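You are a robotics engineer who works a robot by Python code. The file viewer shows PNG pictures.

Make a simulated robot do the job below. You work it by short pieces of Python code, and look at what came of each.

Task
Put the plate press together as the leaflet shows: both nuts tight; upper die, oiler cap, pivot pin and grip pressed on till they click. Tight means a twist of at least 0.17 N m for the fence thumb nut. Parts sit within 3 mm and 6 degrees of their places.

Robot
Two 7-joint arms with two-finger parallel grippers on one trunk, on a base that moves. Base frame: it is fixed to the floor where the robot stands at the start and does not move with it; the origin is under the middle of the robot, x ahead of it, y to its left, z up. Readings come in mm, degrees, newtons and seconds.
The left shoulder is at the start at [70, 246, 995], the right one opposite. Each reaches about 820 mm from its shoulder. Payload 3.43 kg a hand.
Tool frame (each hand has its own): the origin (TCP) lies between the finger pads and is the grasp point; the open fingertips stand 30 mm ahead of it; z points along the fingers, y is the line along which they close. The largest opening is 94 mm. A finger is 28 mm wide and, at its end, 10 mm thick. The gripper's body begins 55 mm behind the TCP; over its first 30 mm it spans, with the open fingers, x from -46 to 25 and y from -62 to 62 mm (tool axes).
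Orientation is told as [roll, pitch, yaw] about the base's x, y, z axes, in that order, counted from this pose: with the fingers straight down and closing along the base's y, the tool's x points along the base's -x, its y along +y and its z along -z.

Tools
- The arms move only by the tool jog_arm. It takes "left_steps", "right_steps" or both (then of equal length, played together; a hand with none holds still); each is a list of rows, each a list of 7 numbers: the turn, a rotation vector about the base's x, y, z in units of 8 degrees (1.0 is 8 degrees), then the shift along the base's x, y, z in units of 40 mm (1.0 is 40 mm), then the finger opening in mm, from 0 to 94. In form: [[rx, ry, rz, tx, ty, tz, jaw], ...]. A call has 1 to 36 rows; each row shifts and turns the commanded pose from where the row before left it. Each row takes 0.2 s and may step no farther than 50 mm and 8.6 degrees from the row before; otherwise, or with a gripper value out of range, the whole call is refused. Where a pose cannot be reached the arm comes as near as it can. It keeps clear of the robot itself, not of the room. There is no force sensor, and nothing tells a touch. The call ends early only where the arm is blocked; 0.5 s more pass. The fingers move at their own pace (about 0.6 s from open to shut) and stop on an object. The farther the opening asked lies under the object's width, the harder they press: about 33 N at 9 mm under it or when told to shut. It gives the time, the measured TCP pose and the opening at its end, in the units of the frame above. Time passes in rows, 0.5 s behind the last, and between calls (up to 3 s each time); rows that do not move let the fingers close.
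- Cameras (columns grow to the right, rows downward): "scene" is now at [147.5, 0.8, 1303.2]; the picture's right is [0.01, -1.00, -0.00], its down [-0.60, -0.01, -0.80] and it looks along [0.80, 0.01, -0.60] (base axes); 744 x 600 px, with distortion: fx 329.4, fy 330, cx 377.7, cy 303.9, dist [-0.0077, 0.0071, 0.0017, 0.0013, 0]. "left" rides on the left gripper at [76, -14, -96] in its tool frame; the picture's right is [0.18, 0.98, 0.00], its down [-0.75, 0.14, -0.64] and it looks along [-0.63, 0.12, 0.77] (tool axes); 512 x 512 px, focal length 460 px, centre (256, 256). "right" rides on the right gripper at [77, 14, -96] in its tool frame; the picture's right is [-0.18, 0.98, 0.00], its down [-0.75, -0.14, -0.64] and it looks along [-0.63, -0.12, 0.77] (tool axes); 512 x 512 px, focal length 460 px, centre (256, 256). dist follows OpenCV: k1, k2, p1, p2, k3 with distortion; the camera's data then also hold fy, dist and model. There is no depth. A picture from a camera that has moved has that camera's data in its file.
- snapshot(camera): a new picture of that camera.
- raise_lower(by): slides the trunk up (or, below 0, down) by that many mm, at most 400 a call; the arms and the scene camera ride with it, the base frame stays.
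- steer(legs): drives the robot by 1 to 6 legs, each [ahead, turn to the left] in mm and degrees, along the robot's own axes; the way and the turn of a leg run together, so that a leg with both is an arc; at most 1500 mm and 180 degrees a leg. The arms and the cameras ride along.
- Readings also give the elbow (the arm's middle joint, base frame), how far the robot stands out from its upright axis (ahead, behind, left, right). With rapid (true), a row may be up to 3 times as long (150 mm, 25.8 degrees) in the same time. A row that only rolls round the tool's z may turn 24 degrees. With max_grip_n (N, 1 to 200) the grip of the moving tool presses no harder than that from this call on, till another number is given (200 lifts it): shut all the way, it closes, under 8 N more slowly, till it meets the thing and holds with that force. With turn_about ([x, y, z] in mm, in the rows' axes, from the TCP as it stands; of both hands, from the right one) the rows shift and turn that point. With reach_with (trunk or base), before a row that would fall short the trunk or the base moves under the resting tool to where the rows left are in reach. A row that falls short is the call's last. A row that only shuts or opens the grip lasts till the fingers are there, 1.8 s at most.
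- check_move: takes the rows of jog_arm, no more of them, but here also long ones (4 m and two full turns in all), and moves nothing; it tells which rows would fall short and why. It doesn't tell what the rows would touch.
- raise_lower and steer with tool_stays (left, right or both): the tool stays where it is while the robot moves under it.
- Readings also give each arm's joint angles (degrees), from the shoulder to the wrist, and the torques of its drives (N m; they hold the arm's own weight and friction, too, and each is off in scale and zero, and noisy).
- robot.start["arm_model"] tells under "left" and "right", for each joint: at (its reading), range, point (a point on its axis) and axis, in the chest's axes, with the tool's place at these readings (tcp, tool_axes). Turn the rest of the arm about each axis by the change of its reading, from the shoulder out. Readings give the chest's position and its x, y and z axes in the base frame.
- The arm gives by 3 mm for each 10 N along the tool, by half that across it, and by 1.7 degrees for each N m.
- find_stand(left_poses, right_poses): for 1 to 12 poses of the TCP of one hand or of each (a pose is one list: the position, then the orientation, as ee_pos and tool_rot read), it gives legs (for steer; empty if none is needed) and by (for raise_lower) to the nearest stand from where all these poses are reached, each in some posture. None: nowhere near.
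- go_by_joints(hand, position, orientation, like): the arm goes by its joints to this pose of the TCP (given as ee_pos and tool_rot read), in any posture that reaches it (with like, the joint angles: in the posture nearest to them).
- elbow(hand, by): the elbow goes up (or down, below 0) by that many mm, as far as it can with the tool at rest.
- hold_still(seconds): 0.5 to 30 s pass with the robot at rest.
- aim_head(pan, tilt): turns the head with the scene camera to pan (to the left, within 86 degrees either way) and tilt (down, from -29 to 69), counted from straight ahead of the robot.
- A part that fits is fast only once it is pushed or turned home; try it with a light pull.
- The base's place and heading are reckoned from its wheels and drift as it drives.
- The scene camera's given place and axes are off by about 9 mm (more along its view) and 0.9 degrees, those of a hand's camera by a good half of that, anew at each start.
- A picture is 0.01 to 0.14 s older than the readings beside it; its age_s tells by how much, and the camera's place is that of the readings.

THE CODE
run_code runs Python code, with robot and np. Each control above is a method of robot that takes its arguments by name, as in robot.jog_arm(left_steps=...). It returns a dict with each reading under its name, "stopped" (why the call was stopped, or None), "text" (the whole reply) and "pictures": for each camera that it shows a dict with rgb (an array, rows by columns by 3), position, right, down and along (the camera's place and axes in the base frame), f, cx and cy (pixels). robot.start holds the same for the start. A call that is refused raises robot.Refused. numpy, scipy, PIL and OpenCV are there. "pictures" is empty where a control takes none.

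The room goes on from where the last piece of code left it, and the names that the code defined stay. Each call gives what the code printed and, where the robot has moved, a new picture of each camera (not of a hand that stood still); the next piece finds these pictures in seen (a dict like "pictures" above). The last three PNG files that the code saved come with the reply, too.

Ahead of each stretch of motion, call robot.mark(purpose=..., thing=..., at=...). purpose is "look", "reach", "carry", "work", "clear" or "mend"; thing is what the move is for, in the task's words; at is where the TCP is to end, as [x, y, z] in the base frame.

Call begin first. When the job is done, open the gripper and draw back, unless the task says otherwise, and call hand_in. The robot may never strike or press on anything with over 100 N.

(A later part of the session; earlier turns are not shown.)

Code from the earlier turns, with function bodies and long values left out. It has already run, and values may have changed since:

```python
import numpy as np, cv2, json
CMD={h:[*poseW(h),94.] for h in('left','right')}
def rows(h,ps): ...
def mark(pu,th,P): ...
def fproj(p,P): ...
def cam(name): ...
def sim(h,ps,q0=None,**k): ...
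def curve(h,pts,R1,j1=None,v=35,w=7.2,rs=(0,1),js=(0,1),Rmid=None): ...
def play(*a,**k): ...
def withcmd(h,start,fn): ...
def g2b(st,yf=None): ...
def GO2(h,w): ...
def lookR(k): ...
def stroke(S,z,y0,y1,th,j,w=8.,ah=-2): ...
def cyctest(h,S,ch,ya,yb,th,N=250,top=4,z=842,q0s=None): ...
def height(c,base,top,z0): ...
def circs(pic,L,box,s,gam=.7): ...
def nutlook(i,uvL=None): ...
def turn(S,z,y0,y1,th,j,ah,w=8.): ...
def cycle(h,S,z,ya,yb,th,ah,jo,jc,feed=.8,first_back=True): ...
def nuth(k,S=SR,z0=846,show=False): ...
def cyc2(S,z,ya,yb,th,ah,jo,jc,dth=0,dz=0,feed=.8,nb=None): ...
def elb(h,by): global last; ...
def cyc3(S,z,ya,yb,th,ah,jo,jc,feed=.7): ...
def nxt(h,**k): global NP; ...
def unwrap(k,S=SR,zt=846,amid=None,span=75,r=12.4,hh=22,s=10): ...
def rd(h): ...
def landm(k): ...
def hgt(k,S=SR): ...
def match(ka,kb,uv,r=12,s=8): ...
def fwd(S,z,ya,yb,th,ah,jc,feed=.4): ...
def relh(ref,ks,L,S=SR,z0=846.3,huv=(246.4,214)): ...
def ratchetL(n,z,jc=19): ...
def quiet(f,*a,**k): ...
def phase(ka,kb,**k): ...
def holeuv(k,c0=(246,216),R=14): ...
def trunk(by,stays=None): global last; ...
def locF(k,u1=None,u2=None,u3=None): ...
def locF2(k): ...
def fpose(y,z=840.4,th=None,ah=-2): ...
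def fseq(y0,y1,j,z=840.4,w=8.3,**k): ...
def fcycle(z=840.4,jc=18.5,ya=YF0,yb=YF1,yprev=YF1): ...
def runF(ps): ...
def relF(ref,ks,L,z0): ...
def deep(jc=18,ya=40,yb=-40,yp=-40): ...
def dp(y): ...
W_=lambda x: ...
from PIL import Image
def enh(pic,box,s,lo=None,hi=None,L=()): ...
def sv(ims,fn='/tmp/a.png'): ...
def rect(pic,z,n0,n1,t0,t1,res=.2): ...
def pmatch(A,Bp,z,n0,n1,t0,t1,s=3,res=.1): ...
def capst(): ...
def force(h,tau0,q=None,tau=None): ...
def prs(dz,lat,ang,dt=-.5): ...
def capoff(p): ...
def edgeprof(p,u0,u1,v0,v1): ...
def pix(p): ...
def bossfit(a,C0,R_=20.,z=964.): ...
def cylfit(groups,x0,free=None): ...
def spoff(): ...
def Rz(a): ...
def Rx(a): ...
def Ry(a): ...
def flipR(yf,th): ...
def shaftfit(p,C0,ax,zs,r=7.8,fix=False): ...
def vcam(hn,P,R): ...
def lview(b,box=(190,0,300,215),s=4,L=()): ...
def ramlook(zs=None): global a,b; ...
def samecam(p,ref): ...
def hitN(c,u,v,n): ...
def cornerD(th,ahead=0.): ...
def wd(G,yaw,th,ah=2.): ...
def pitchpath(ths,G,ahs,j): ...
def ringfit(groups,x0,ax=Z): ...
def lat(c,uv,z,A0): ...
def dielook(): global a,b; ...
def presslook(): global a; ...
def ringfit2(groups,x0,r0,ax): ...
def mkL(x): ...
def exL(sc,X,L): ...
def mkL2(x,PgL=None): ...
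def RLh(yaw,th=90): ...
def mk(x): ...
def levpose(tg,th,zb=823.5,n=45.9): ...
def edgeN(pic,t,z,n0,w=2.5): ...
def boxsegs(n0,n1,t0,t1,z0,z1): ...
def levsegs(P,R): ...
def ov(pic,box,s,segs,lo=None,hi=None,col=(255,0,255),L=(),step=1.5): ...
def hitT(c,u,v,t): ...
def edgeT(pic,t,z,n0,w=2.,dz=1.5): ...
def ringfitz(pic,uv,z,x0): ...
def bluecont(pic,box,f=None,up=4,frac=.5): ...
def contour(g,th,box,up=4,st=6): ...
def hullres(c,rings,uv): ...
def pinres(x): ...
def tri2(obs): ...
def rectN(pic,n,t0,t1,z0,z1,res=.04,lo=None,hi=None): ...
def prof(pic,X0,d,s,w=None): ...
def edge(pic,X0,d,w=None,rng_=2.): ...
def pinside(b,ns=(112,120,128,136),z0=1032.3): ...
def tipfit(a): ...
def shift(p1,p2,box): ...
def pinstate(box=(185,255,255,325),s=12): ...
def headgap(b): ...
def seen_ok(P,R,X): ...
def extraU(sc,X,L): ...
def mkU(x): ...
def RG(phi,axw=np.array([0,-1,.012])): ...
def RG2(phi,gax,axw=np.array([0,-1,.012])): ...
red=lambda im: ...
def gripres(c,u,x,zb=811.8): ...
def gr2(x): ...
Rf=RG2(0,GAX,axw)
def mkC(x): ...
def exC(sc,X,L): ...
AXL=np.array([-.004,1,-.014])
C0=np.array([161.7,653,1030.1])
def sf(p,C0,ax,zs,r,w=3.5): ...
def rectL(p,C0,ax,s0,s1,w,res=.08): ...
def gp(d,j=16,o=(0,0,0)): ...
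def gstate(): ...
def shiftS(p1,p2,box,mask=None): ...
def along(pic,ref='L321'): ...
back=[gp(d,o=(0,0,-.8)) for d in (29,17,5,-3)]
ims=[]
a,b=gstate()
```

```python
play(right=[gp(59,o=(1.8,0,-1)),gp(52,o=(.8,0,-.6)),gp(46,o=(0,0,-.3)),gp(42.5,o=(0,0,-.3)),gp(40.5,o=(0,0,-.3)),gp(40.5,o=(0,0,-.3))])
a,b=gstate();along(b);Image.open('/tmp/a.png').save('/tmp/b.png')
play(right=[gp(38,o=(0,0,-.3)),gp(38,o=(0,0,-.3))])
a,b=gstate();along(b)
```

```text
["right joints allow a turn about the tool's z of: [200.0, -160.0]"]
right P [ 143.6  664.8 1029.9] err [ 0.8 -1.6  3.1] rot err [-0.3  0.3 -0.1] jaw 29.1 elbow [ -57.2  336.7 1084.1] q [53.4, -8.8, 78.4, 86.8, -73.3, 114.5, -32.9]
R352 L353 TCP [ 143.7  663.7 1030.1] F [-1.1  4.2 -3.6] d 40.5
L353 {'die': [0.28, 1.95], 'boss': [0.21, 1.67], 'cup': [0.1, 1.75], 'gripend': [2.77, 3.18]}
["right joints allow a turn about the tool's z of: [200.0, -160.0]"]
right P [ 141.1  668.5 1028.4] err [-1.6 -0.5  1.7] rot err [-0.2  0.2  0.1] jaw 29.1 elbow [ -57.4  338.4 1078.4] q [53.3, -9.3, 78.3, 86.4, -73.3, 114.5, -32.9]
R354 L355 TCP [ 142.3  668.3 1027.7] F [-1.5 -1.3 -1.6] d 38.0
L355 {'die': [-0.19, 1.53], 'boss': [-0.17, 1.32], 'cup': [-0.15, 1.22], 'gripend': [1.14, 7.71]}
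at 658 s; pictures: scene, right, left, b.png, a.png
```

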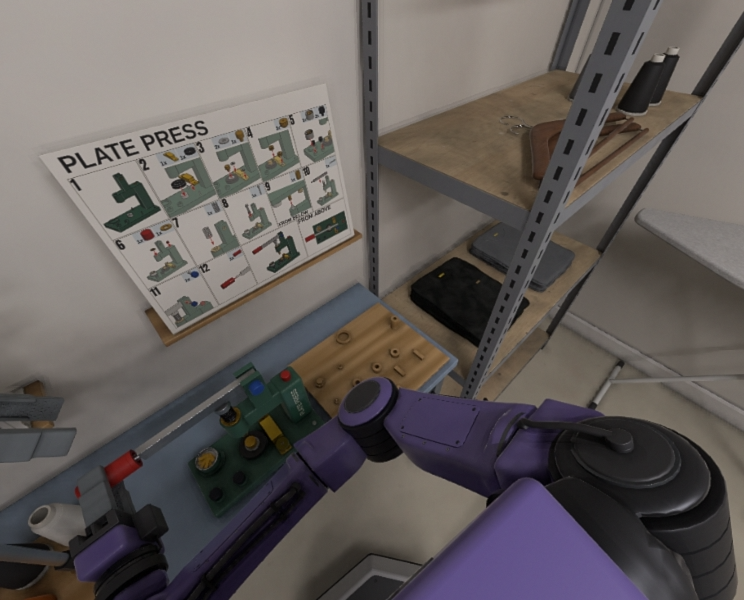

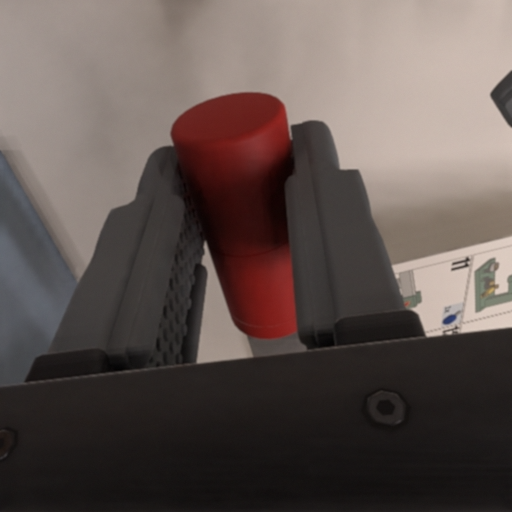

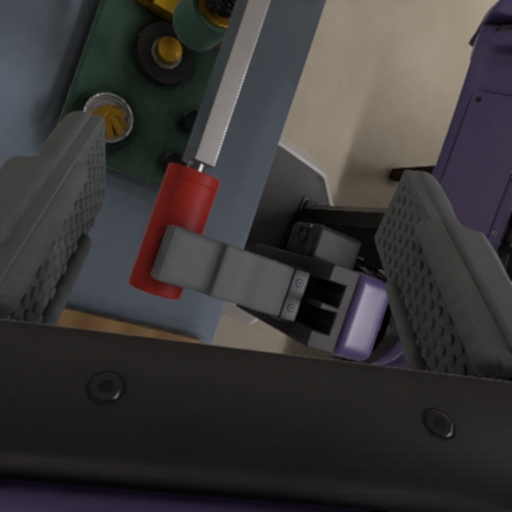

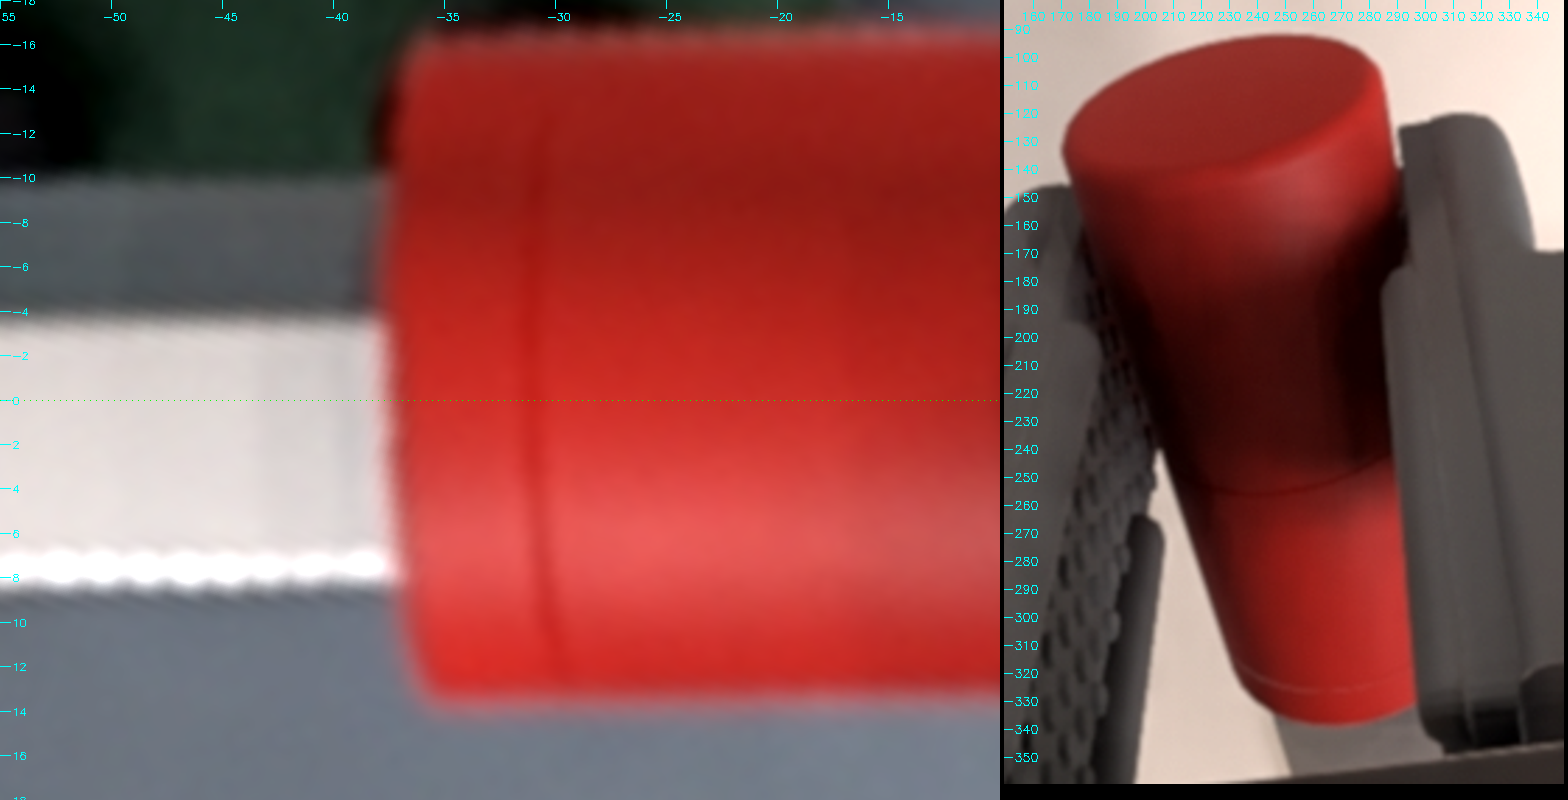

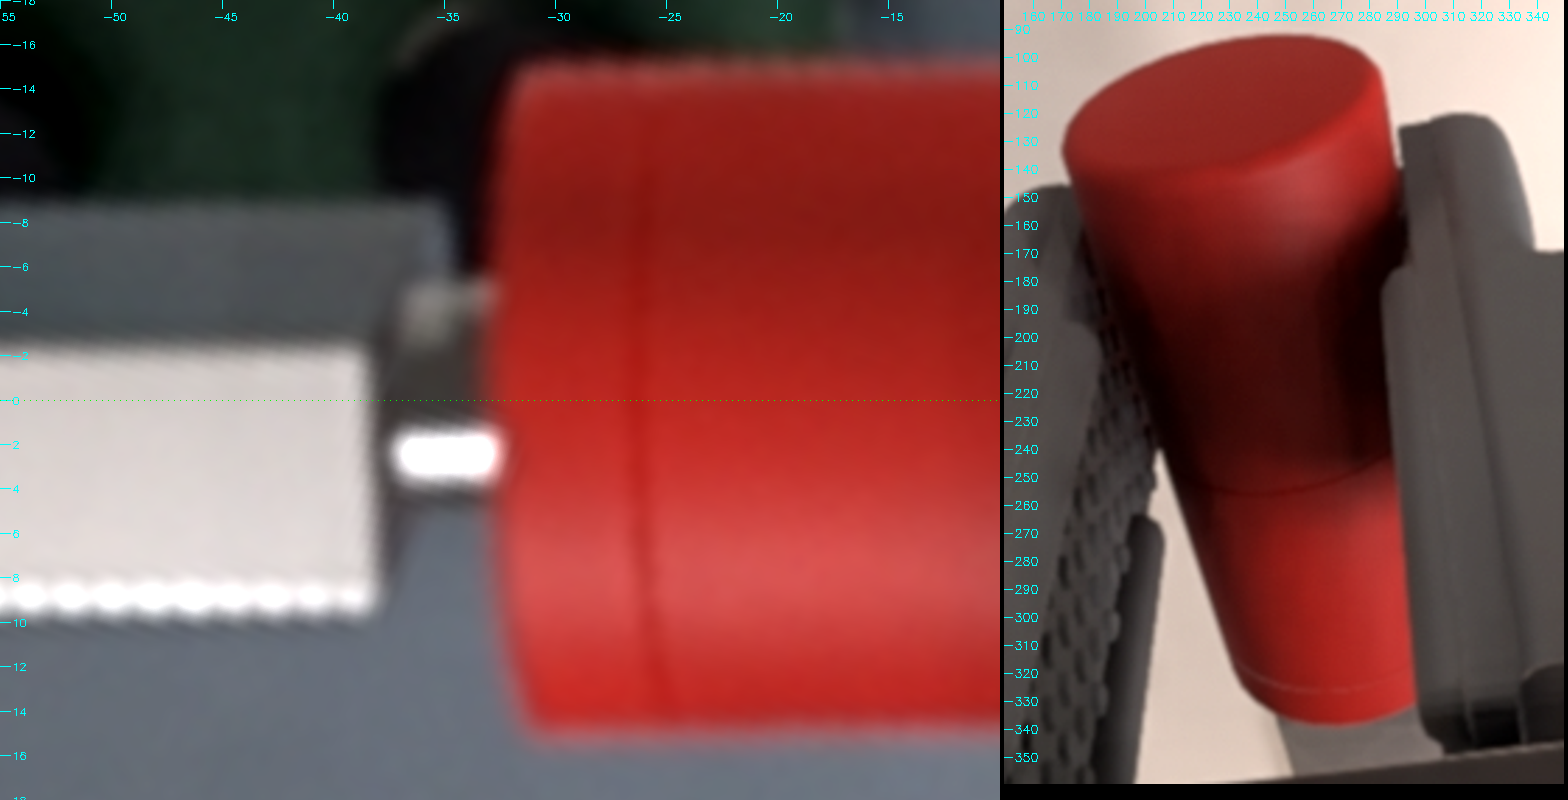

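```python
mark('mend','grip',gp(44)[0])
play(right=[gp(d,o=(0,0,-.6)) for d in (28,16,7,4.5,4.5)]+[gp(d,o=(0,0,-.3)) for d in (8,14,22,31,38,42,45)])
a,b=gstate();along(b);i1=rectL(b,C0,AXL,-45,-27,14,.04)
mark('work','grip',gp(44)[0])
play(right=[gp(d,o=(.12*(d-46),0,-.3-.05*(d-46))) for d in (48,52,56,58,58)])
a,b=gstate();along(b);i2=rectL(b,C0,AXL,-45,-27,14,.04);print(shift('R352',a,(170,90,300,150)))
play(right=[gp(52,o=(.8,0,-.6)),gp(46,o=(0,0,-.3)),gp(43,o=(0,0,-.3)),gp(41.2,o=(0,0,-.3)),gp(41.2,o=(0,0,-.3))])
a,b=gstate();along(b);i3=rectL(b,C0,AXL,-45,-27,14,.04)
sv([i1,i2,i3])
```

```text
["right joints allow a turn about the tool's z of: [200.0, -160.0]"]
right P [ 142.8  664.1 1029.2] err [0.1 2.2 2.4] rot err [-0.3  0.3  0.2] jaw 29.1 elbow [ -54.3  333.9 1083.4] q [53.6, -8.2, 78.2, 87.5, -73.1, 114.3, -32.6]
R356 L357 TCP [ 142.8  662.9 1028.1] F [-0.4 -4.  -0.1] d 45.0
L357 {'die': [-0.07, 1.19], 'boss': [-0.14, 1.13], 'cup': [-0.18, 1.08], 'gripend': [1.94, 2.47]}
["right joints allow a turn about the tool's z of: [200.0, -160.0]"]
right P [ 140.1  661.8 1030.3] err [-4.2 12.8  3.9] rot err [-0.1  0.2  1. ] jaw 29.1 elbow [ -53.4  323.5 1081.3] q [54.1, -6.4, 77.9, 89.9, -73.0, 114.1, -32.2]
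R358 L359 TCP [ 140.6  661.5 1030.3] F [ -1.7 -25.2   3.2] d 58.0
L359 {'die': [0.01, -2.75], 'boss': [0.0, -2.3], 'cup': [0.14, -2.77], 'gripend': [-0.43, -3.78]}
((np.float64(0.0), np.float64(0.0)), np.float32(2.5))
["right joints allow a turn about the tool's z of: [200.0, -160.0]"]
right P [ 142.9  662.8 1028.2] err [ 0.2 -3.   1.4] rot err [-0.4  0.2 -0.1] jaw 29.1 elbow [ -54.9  334.1 1081.5] q [53.1, -8.7, 78.6, 86.8, -73.4, 114.1, -32.9]
R360 L361 TCP [ 143.   663.8 1028.1] F [-0.2  4.4 -3.1] d 41.2
L361 {'die': [-0.58, 2.5], 'boss': [-0.44, 2.1], 'cup': [-0.8, 2.62], 'gripend': [1.98, 4.11]}
at 664 s; pictures: scene, right, a.png
```

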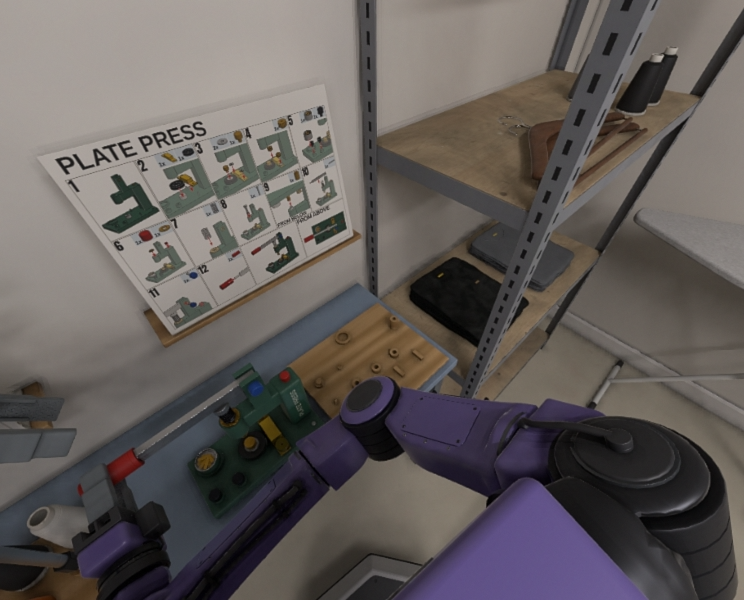

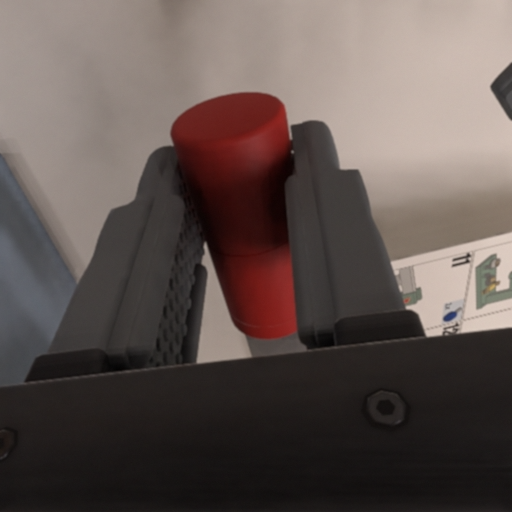

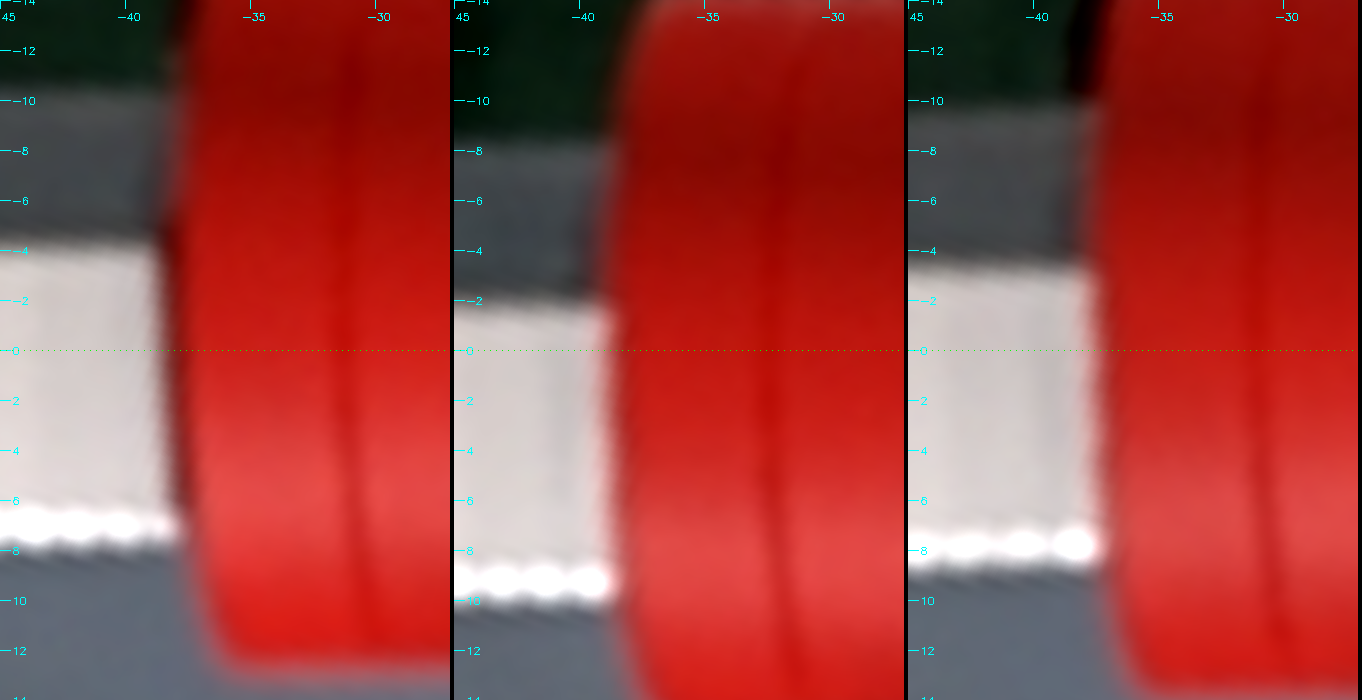

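```python
Pn=gp(44.3,o=(0,0,-.5))[0]
rel=[(Pn,Rf,16),(Pn,Rf,46),(Pn,Rf,48),(Pn+[-16,0,0],Rf,50),(Pn+[-40,-6,0],Rf,52)]
rel+=withcmd('right',rel[-1],lambda:curve('right',[(72,615,1018),(35,520,1000)],Rf,60,v=36))
sim('right',rel);txt=robot.check_move(right_steps=rows('right',rel))['text'];print(txt)
if txt.startswith('every row'):
    mark('clear','grip',rel[-1][0])
    play(right=rel)
    a=nxt('right');b=nxt('left');sc=nxt('scene',n=16);print(a,b,sc)
    Image.fromarray(np.vstack([rectL(b,C0,AXL,-60,50,19)])).save('/tmp/b.png')
    sv([enh(sc,(60,340,340,530),5)])
```

```text
arm [(114, 'pinP', 0), (127, 'clevis', 0), (137, 'leverP', 0)] grip [(-0.7, 'tangP*', 0), (30.3, 'leverP*', 0), (77.6, 'boss*', 9), (80.6, 'seatP*', 9)] arms 54 jmargin 15 end q [50, 19, 66, 120, -99, 133, -42]
every row is in reach
["right joints allow a turn about the tool's z of: [220.0, -130.0]"]
right P [  34.6  520.1 1002.2] err [-0.4  0.1  2.2] rot err [ 0.1  0.4 -0.1] jaw 59.9 elbow [ -88.8  200.5 1065.7] q [50.2, 18.8, 66.6, 120.7, -98.3, 133.6, -43.2]
R362 L363 S364
at 666 s; pictures: scene, right, b.png, a.png
```

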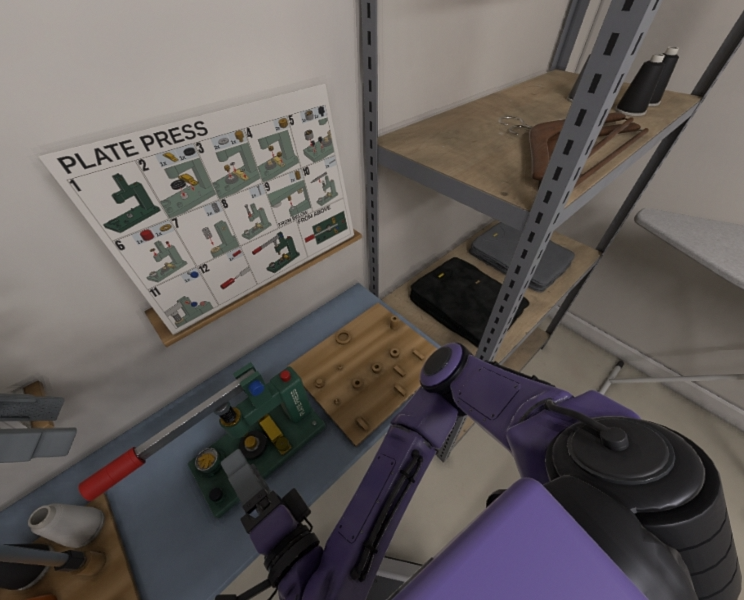

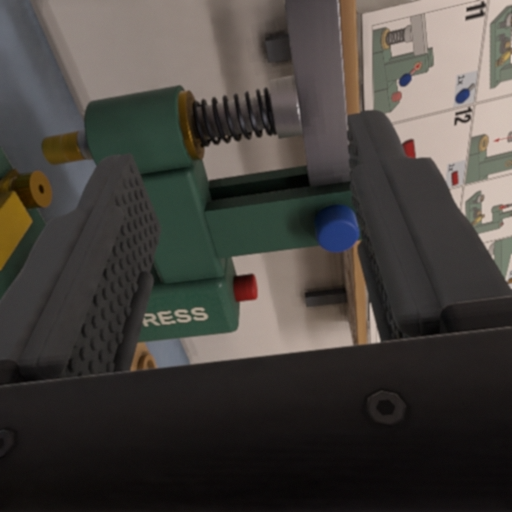

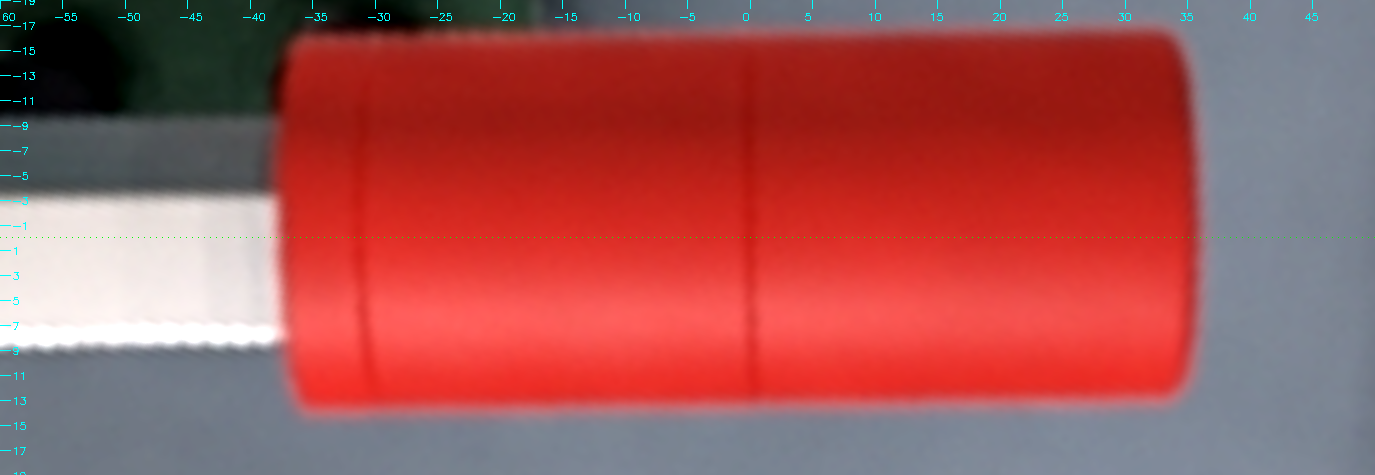

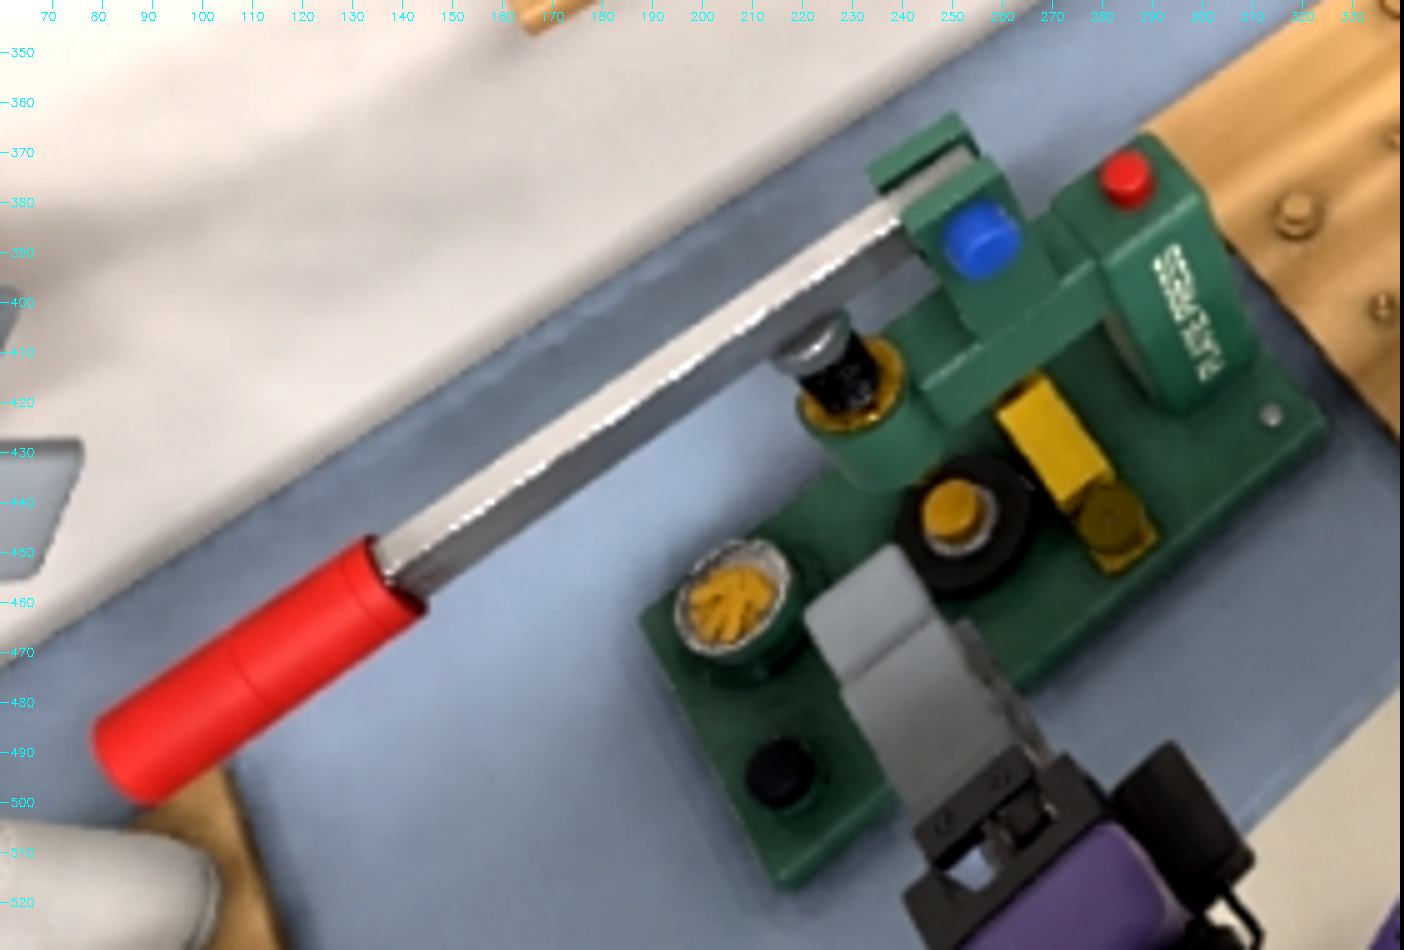

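```python
print('pin',shiftS('S315','S364',(248,379,266,397)),'clevis',shiftS('S315','S364',(232,361,262,379)),'cap',shiftS('S315','S364',(278,368,292,383)),'text',shiftS('S315','S364',(288,386,308,418)))
X=np.array([135,436.6,1032.7]);print('px per mm n',fproj(cam('S364'),X+[1,0,0])-fproj(cam('S364'),X))
a='R362'
CL2=boxsegs(146.9,155.6,419.5,454.2,964,1048.5)
i1=ov(a,(290,170,375,270),9,CL2,L=[((146.2,436.6,1032.7),10.6,(1,0,0)),((134,436.6,1032.7),10.6,(1,0,0)),((132.8,436.6,1032.7),9.4,(1,0,0))],step=3)
sv([i1,enh(a,(215,255,275,320),10)])
sv([enh(a,(30,115,110,185),9),enh('R245',(185,55,285,165),6)],'/tmp/b.png')
```

```text
pin [-0.2 -0. ] clevis [0. 0.] cap [-0.1 -0. ] text [-0.1  0. ]
px per mm n [[-0.3 -0.4]]
at 666 s; pictures: a.png, b.png
```

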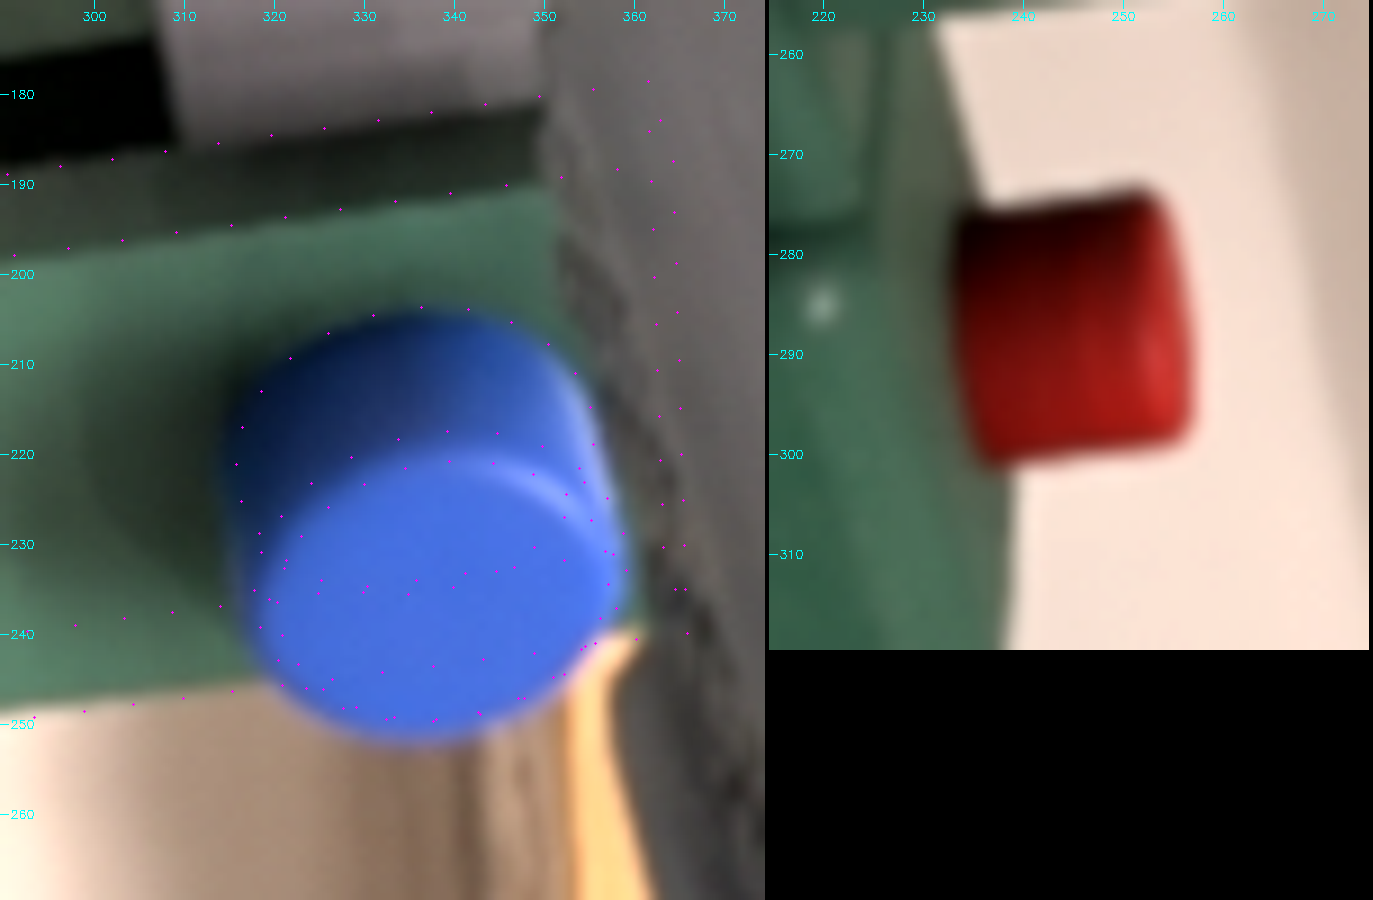

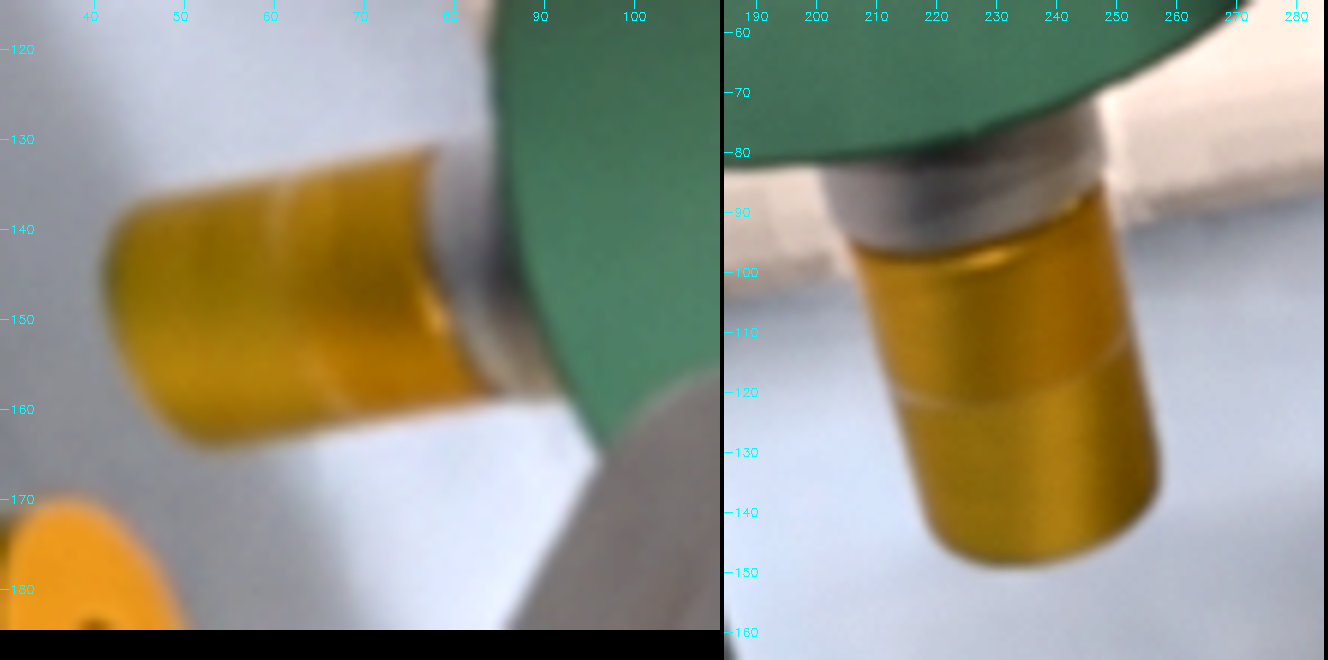

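Request:
hand_in()

```text
Handed in.
```

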